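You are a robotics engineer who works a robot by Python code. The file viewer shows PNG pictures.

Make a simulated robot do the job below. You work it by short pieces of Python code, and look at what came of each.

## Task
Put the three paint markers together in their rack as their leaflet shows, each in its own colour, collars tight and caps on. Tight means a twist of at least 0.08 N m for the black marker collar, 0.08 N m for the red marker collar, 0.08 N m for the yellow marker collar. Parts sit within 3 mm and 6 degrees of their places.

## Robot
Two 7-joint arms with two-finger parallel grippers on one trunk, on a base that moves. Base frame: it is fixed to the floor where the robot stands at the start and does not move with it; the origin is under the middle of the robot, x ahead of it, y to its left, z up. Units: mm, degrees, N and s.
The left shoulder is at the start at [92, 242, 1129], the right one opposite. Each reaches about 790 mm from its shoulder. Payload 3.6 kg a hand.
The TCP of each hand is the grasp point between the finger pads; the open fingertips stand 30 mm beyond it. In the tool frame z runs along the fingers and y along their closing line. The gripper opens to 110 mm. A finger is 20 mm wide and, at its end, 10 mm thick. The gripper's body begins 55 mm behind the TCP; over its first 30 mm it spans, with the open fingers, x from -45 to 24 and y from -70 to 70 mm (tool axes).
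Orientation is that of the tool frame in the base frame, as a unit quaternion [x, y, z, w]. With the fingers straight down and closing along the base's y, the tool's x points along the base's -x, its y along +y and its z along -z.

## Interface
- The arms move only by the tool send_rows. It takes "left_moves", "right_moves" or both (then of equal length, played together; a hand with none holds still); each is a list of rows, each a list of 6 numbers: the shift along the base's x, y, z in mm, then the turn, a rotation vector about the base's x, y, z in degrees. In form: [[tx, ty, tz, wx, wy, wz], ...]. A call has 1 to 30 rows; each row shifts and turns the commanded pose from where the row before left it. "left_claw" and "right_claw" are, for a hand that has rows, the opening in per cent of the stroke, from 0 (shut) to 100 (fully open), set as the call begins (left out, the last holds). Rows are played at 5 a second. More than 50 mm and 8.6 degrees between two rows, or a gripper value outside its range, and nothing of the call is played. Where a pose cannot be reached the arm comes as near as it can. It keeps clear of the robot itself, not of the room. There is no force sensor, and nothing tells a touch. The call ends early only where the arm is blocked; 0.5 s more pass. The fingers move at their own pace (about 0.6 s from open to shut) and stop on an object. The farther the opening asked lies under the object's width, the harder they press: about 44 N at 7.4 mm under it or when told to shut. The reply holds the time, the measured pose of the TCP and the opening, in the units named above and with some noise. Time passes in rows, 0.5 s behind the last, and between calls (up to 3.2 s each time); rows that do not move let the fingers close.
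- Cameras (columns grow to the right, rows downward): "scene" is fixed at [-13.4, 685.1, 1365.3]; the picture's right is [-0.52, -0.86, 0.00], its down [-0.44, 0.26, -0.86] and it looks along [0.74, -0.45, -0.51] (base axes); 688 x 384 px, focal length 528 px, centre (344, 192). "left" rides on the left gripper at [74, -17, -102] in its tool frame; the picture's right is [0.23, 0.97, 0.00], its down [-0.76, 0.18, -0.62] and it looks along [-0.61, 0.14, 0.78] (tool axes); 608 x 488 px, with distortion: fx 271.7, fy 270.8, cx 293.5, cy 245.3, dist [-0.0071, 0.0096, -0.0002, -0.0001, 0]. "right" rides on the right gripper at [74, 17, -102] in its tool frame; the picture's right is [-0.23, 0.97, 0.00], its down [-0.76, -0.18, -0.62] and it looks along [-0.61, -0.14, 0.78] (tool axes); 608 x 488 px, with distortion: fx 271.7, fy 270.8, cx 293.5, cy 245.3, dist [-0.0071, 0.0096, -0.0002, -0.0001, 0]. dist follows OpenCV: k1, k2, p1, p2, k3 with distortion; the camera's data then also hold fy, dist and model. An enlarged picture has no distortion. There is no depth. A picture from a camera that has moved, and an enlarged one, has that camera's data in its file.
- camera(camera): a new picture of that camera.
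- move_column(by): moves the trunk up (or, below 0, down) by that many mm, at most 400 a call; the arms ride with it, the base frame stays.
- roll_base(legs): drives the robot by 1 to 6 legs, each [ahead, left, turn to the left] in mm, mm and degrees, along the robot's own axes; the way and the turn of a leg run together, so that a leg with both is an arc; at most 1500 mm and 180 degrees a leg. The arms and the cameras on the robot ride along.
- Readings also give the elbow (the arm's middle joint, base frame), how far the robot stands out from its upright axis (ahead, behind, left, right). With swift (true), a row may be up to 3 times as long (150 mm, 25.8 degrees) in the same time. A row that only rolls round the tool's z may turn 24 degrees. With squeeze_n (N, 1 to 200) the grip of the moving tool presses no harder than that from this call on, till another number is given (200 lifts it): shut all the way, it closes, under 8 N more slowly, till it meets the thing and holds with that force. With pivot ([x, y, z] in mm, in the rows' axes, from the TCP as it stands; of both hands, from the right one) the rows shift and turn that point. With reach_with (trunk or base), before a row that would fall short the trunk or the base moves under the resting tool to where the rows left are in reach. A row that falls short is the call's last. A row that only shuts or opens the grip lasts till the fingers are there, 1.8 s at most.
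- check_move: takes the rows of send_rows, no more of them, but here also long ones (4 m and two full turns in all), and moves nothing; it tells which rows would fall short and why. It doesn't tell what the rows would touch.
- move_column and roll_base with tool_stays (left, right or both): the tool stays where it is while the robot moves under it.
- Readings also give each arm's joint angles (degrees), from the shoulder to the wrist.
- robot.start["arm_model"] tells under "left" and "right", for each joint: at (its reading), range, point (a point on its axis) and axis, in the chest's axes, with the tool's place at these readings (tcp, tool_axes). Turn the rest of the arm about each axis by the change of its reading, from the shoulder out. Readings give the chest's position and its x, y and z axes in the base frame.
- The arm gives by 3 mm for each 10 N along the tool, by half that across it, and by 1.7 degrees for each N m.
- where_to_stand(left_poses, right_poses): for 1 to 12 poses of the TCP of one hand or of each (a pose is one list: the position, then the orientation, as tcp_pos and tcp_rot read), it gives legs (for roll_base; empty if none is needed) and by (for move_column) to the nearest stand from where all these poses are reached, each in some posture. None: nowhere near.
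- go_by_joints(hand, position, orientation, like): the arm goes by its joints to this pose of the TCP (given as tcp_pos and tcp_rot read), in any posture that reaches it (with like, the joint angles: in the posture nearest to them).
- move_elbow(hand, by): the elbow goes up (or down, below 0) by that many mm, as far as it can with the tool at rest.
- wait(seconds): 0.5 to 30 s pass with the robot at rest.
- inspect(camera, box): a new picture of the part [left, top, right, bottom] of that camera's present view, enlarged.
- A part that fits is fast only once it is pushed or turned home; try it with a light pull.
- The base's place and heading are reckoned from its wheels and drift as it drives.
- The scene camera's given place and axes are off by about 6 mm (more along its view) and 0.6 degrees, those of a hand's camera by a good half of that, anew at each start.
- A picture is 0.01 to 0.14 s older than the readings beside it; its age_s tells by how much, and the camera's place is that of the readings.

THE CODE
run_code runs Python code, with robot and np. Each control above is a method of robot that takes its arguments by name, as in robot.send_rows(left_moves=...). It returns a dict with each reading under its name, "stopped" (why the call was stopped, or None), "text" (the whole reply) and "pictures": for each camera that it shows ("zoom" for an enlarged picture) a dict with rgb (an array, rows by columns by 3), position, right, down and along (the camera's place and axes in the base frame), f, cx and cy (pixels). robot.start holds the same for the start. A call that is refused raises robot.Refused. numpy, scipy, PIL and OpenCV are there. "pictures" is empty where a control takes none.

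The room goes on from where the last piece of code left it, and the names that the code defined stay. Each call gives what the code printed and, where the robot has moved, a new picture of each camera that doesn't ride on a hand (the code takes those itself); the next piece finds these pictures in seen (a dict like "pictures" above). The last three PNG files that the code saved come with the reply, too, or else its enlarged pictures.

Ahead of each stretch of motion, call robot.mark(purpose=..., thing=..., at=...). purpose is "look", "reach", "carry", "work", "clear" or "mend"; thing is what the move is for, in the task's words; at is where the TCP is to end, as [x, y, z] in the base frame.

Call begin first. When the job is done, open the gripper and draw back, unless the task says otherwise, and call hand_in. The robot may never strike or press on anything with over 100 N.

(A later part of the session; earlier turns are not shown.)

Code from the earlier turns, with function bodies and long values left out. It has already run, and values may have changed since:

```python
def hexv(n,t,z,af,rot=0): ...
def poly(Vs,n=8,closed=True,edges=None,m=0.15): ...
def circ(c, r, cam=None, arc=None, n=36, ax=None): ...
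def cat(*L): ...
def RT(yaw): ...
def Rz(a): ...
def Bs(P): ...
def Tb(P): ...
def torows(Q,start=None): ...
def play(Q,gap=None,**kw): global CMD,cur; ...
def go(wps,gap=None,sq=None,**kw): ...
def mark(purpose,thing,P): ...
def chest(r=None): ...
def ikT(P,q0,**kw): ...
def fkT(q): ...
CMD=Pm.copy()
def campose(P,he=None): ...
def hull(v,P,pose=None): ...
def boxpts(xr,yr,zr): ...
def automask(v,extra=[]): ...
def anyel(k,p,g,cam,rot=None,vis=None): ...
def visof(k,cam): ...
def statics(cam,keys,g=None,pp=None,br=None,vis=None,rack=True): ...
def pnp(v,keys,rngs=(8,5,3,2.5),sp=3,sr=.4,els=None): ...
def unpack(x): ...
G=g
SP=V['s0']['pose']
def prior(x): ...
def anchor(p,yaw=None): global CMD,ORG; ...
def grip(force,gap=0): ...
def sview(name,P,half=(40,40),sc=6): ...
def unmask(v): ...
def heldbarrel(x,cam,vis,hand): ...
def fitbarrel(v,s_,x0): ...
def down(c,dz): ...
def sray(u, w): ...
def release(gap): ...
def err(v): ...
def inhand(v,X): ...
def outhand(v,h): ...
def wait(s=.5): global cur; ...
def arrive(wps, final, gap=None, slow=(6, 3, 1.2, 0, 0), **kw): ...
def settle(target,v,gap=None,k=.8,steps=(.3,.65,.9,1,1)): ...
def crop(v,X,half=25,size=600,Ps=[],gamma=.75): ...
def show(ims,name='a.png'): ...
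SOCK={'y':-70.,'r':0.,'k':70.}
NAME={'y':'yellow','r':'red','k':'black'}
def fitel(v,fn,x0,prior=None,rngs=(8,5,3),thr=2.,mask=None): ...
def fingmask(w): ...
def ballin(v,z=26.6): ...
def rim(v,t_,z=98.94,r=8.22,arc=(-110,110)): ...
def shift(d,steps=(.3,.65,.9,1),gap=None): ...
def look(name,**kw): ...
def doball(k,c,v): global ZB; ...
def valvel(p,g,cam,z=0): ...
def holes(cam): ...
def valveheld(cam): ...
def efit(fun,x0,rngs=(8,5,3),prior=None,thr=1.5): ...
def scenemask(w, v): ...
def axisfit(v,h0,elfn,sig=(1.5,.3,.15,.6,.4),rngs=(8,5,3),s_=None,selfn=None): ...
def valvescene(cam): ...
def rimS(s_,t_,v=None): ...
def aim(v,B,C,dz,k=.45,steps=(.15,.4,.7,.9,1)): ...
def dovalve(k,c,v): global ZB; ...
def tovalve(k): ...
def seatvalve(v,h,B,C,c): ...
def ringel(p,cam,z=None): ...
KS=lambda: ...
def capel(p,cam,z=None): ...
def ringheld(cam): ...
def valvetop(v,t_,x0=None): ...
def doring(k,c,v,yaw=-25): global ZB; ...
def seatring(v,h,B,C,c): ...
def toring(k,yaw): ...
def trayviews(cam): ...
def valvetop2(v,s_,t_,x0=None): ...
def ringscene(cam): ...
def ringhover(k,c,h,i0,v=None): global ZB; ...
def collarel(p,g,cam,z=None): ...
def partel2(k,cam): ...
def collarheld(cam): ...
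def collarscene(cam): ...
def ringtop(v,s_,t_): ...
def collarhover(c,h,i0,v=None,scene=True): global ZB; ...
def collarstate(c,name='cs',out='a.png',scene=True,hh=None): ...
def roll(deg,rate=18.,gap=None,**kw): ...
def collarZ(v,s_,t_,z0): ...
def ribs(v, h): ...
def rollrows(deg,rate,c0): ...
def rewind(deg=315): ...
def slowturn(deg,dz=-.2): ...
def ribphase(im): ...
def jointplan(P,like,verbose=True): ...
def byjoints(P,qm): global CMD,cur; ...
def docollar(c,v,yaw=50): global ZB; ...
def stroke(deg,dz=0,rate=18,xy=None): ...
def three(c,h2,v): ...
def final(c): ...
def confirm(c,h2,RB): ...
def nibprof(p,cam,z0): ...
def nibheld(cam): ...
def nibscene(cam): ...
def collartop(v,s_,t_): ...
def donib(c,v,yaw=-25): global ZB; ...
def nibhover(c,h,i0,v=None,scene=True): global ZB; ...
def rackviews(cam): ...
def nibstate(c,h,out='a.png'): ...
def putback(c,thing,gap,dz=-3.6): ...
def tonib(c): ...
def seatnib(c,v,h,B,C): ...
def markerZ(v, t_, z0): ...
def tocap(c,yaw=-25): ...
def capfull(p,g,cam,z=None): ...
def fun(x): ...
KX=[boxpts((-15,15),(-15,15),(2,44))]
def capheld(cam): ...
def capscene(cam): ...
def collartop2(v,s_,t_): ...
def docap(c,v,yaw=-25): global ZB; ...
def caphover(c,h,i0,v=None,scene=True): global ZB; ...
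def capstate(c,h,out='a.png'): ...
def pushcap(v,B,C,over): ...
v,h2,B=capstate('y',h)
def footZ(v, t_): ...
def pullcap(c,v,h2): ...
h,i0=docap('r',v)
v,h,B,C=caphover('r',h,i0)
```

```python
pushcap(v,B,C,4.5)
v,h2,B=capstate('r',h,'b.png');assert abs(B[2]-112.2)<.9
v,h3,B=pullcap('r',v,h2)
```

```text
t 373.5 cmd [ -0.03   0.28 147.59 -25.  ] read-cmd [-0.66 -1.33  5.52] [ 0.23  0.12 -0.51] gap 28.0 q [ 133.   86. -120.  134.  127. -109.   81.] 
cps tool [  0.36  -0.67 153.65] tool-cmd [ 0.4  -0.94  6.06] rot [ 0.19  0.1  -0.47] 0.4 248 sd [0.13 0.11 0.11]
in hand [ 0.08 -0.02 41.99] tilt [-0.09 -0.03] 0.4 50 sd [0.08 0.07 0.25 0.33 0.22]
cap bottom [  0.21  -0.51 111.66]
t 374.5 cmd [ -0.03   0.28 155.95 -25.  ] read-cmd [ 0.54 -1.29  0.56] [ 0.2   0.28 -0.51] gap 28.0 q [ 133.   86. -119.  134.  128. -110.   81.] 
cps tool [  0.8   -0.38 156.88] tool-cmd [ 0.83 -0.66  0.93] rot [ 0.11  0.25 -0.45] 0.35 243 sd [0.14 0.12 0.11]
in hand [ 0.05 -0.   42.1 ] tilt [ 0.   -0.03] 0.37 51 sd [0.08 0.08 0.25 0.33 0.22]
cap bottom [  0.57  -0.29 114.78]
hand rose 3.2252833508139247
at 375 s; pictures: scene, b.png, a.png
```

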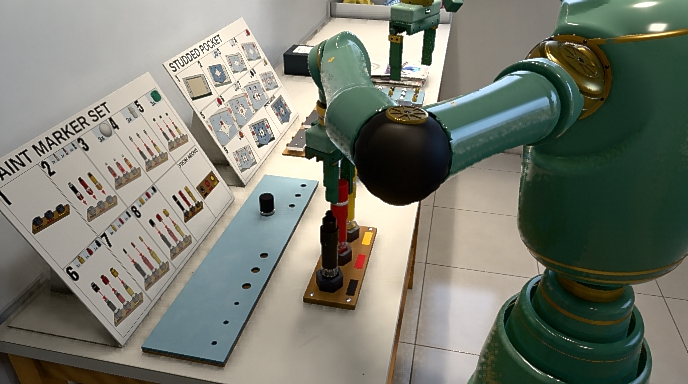

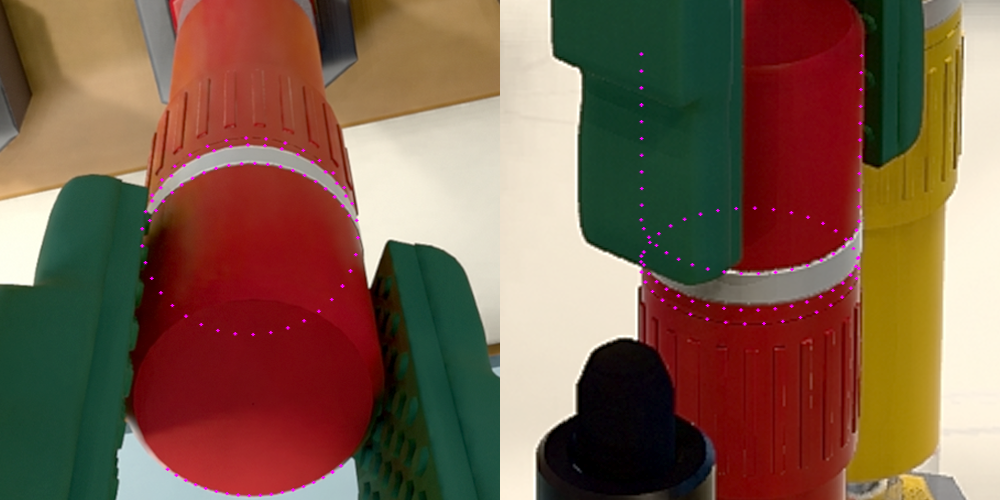

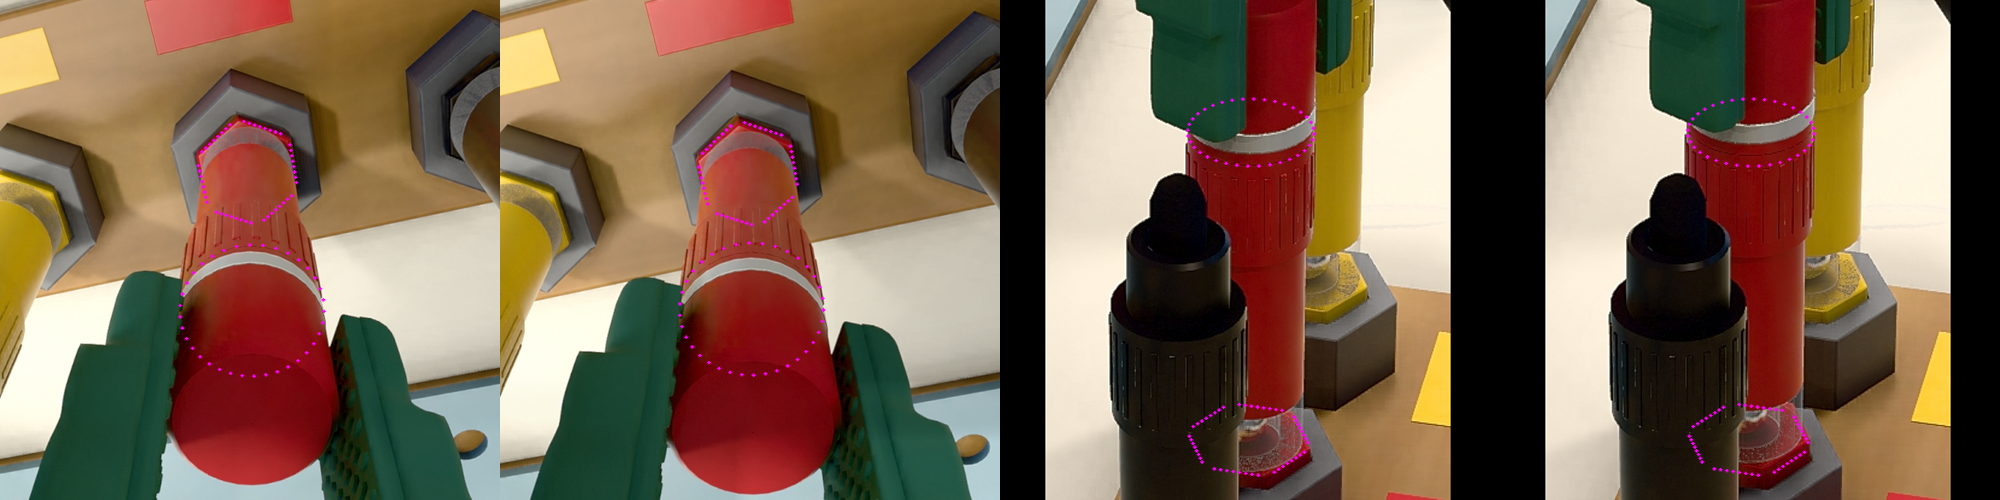

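```python
shift([-.4,.3,-5.3],(.4,.8,1))
mark('clear','red cap',[0,0,200]);release(42)
ZB=1.2
v=tocap('k')
h,i0=docap('k',v)
v,h,B,C=caphover('k',h,i0)
```

```text
t 375.4 cmd [ -0.43   0.58 150.65 -25.  ] read-cmd [ 0.17 -1.5   2.26] [ 0.23  0.12 -0.51] gap 28.0 q [ 132.   86. -119.  134.  127. -109.   81.] 
t 376.1 cmd [ -0.43   0.58 150.65 -25.  ] read-cmd [-0.13 -2.2   1.06] [ 0.29  0.21 -0.51] gap 41.9 q [ 132.   86. -119.  134.  127. -109.   81.] 
t 379.2 cmd [ 171.14 -111.63   71.    -25.  ] read-cmd [-0.45 -1.13  1.51] [ 0.07  0.09 -0.51] gap 41.9 q [ 110.   49. -116.   86.  121.  -84.   58.] 
kcapa tool [ 172.46 -112.8    72.61] tool-cmd [ 1.33 -1.17  1.61] rot [ 0.03  0.18 -0.44] 0.45 97 sd [0.11 0.06 0.09]
t 380.6 cmd [ 170.21 -110.81   40.39  -25.  ] read-cmd [ 0.14 -1.58  0.52] [ 0.07  0.09 -0.51] gap 41.9 q [ 106.   48. -116.   84.  118.  -80.   56.] 
t 382.0 cmd [ 170.21 -110.81   40.39  -25.  ] read-cmd [ 0.22 -1.23  0.92] [ 0.2   0.28 -0.51] gap 27.6 q [ 106.   48. -116.   84.  118.  -80.   56.] 
kcapg tool [ 171.19 -111.37   42.56] tool-cmd [ 0.99 -0.56  2.17] rot [ 0.19  0.25 -0.41] 0.43 62 sd [0.07 0.09 0.1 ]
in hand [-0.42 -0.02 43.12] tilt [-0.34 -0.08] 0.37 47 sd [0.08 0.07 0.19 0.28 0.23]
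t 385.5 cmd [ -0.78  70.58 175.92 -25.  ] read-cmd [-0.1  -0.11  0.59] [ 0.07  0.09 -0.51] gap 27.6 q [ 141.  101. -118.  132.  139. -129.   78.] 
kcaph tool [ -0.27  70.   176.73] tool-cmd [ 0.51 -0.58  0.81] rot [-0.01  0.04 -0.43] 0.38 226 sd [0.19 0.14 0.11]
in hand [-0.17 -0.08 42.71] tilt [-0.34 -0.29] 0.54 84 sd [0.07 0.07 0.1  0.22 0.21]
collar top [ 0.08 70.  ] 0.32 67 70
cap bottom [ -0.17  69.85 134.01] axis [-0.39 -0.11 57.3 ]
at 386 s; pictures: scene, b.png, a.png
```

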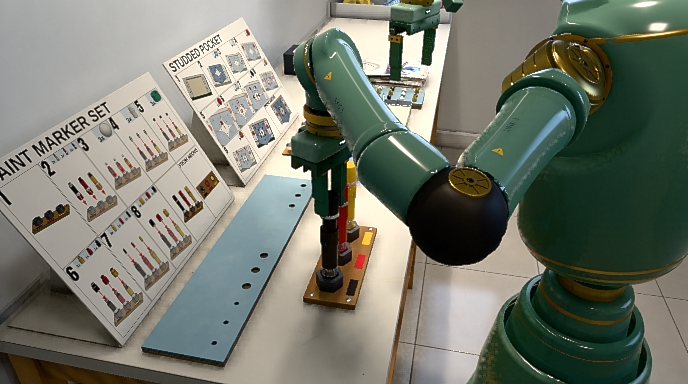

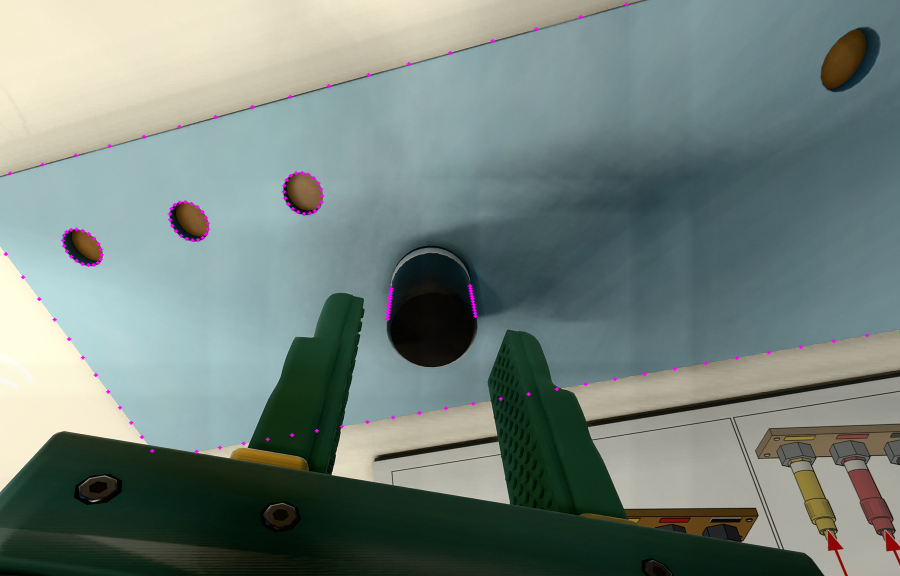

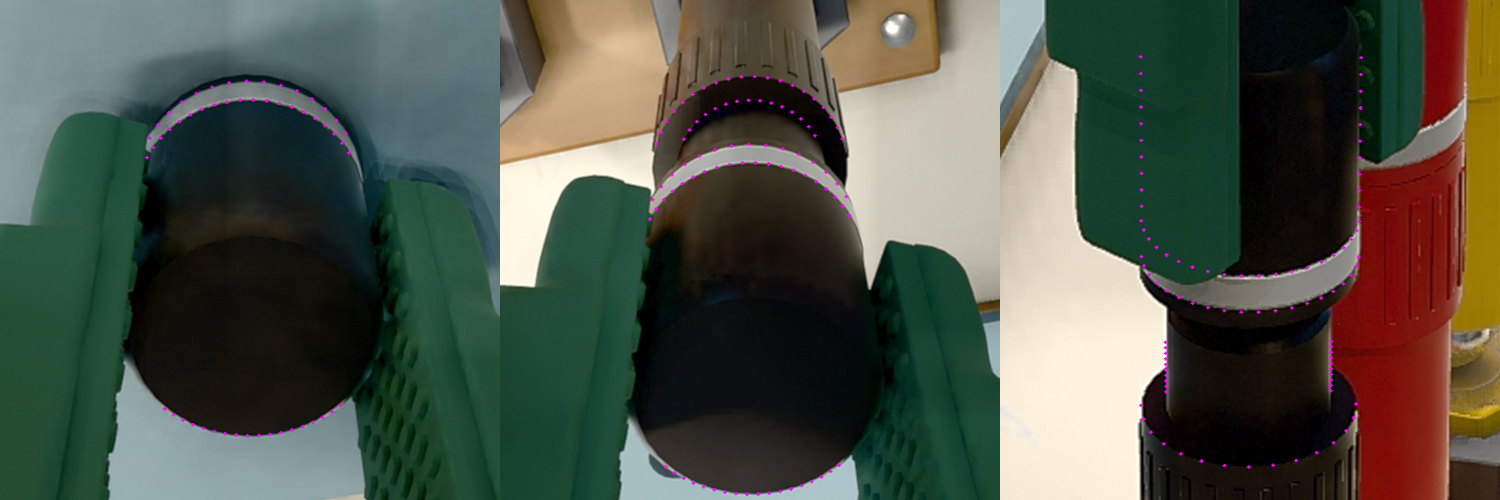

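```python
pushcap(v,B,C,4.5)
v,h2,B=capstate('k',h,'b.png');assert abs(B[2]-112.2)<1.0
v,h3,B=pullcap('k',v,h2)
```

```text
t 387.8 cmd [ -0.37  70.56 149.71 -25.  ] read-cmd [ 0.11 -1.17  5.  ] [ 0.07  0.09 -0.51] gap 27.6 q [ 140.  102. -121.  132.  132. -123.   74.] 
cps tool [  0.39  69.63 154.95] tool-cmd [ 0.76 -0.93  5.24] rot [ 0.1   0.1  -0.44] 0.37 224 sd [0.17 0.13 0.1 ]
in hand [-0.21 -0.01 43.11] tilt [-0.13 -0.02] 0.38 48 sd [0.08 0.07 0.25 0.33 0.23]
cap bottom [  0.5   69.6  111.84]
t 388.9 cmd [ -0.37  70.56 157.25 -25.  ] read-cmd [-0.73 -0.73  1.36] [ 0.16  0.03 -0.63] gap 27.6 q [ 139.  102. -120.  132.  133. -124.   75.] 
cps tool [ -0.01  69.61 158.29] tool-cmd [ 0.36 -0.94  1.04] rot [ 0.08  0.04 -0.51] 0.36 225 sd [0.17 0.13 0.1 ]
in hand [-0.23 -0.   43.18] tilt [-0.05 -0.03] 0.4 49 sd [0.08 0.07 0.25 0.33 0.23]
cap bottom [  0.16  69.57 115.11]
hand rose 3.3414543597084503
at 389 s; pictures: scene, b.png, a.png
```

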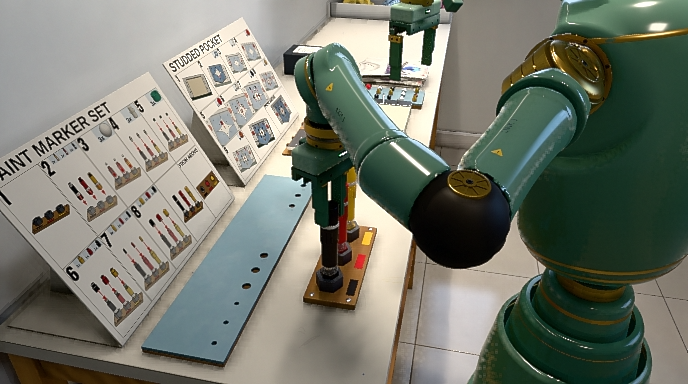

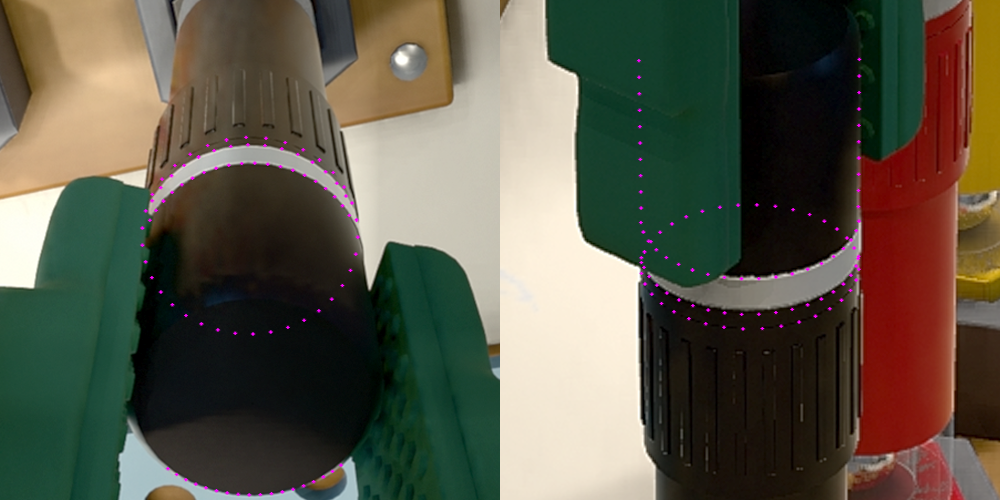

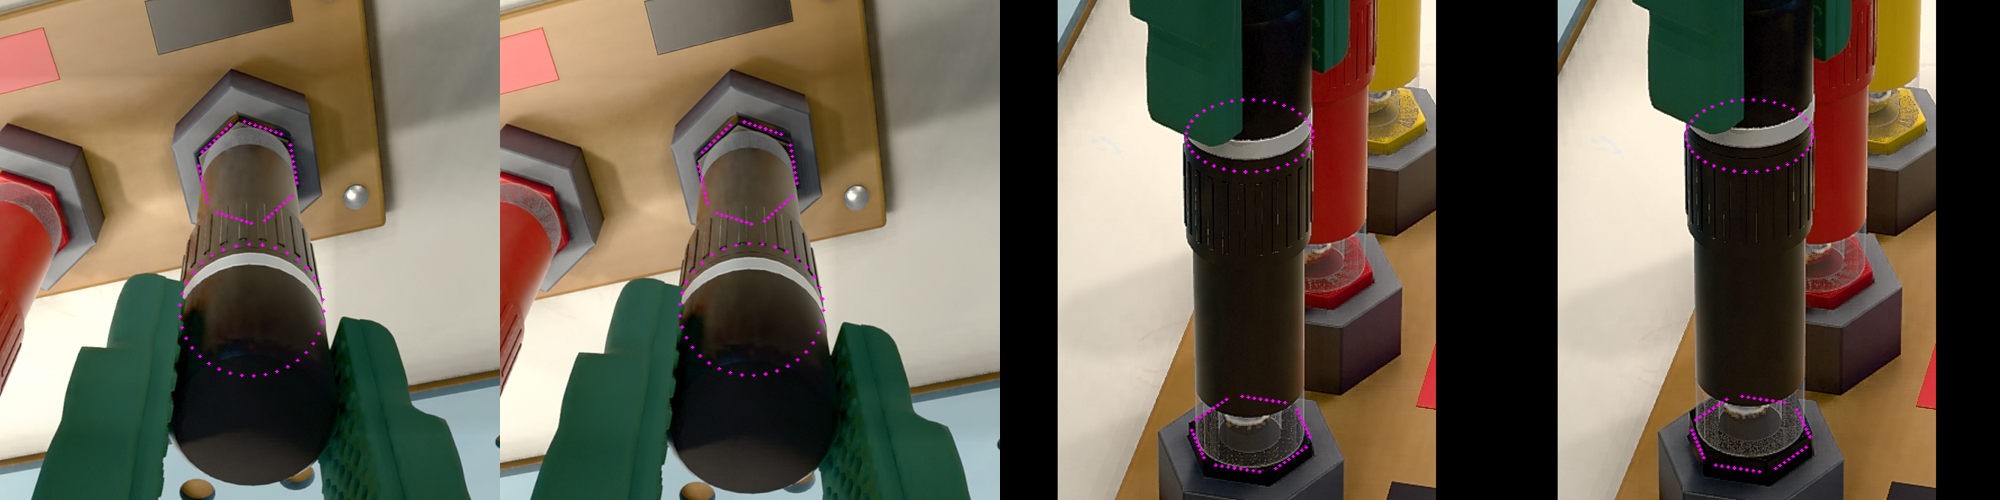

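```python
shift([-.2,.3,-5.3],(.4,.8,1))
wp=[[CMD[0],CMD[1],215,-25],[25,30,290,-25]]
mark('clear','black cap',wp[-1]);release(60)
print(robot.check_move(left_moves=torows(np.array(wp)))['text'])
go(wp,blend=18)
v=look('end',els=rackviews)
s_=sview('send',[0,0,70],(50,70))
def mk(x,cam,hand):
    c=lambda z:np.array([x[0],x[1],112.1+x[2]+z]);g=G
    L=[circ(c(g['capb0']),g['capR']+.1,cam,(-75,75),n=40),circ(c(g['capb1']),g['capR']+.1,cam,(-75,75),n=40),circ(c(g['capH']),g['capR']-.2,cam,(130,230),n=30)]
    return cat(*L)
Ps=[[],[]]
for c,t_ in SOCK.items():
    fun=lambda x:[(w,w['pose'])+mk(x,w['pose'][0],w is v) for w in(v,s_)]
    x,inf=efit(fun,[0,t_,0],(6,4,2.5));print(NAME[c],'cap n,t,dz',x,inf['med'],inf['inl'])
    for i,f in enumerate(fun(x)): Ps[i].append(f[2])
show([crop(v,[0,0,80],115,800),crop(s_,[0,0,70],105,800,Ps=Ps[1]+[poly(hexv(0,t_,25.5,26.4))[0] for t_ in SOCK.values()])])
```

```text
t 389.8 cmd [ -0.57  70.86 151.95 -25.  ] read-cmd [ 0.26 -0.41  1.96] [ 0.16  0.03 -0.4 ] gap 27.6 q [ 139.  102. -121.  132.  132. -123.   74.] 
t 390.5 cmd [ -0.57  70.86 151.95 -25.  ] read-cmd [ 1.44 -1.22  1.36] [ 0.   0.  -0.4] gap 59.8 q [ 139.  102. -121.  132.  132. -123.   74.] 
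every row is in reach
t 393.0 cmd [ 25.  30. 290. -25.] read-cmd [ 0.74 -2.11  1.81] [ 0.07  0.09 -0.4 ] gap 59.8 q [ 146.   83. -108.  121.  163. -141.   94.] 
end tool [ 24.58  28.46 291.48] tool-cmd [-0.42 -1.54  1.48] rot [-0.05 -0.   -0.45] 0.34 313 sd [0.34 0.15 0.15]
yellow cap n,t,dz [ -0.45 -69.25   1.04] 0.45 86
red cap n,t,dz [-0.39  0.41  0.85] 0.32 93
black cap n,t,dz [-0.39 70.1   0.47] 0.57 96
at 393 s; pictures: scene, a.png
```

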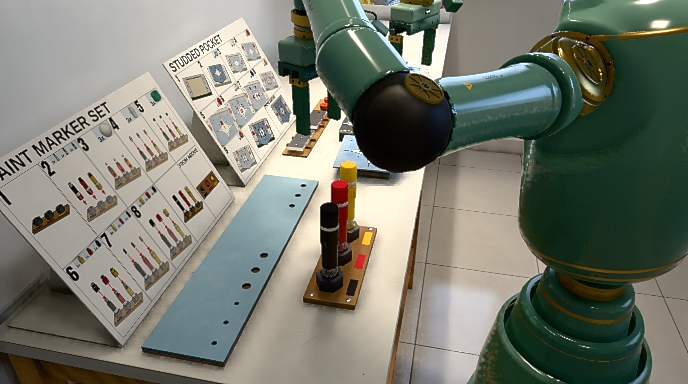

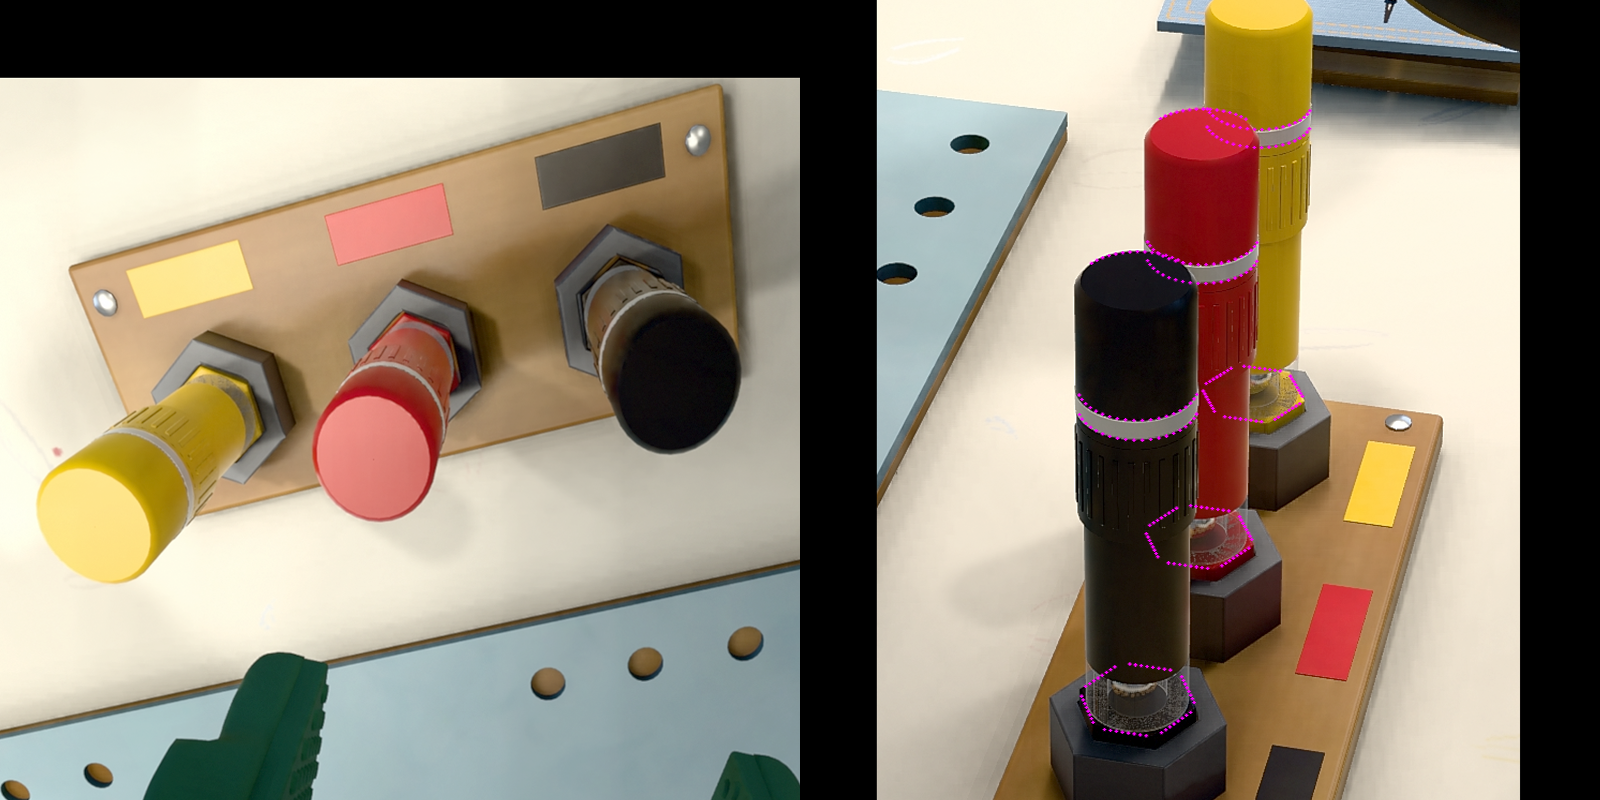

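Request:
hand_in()

```text
Handed in.
```

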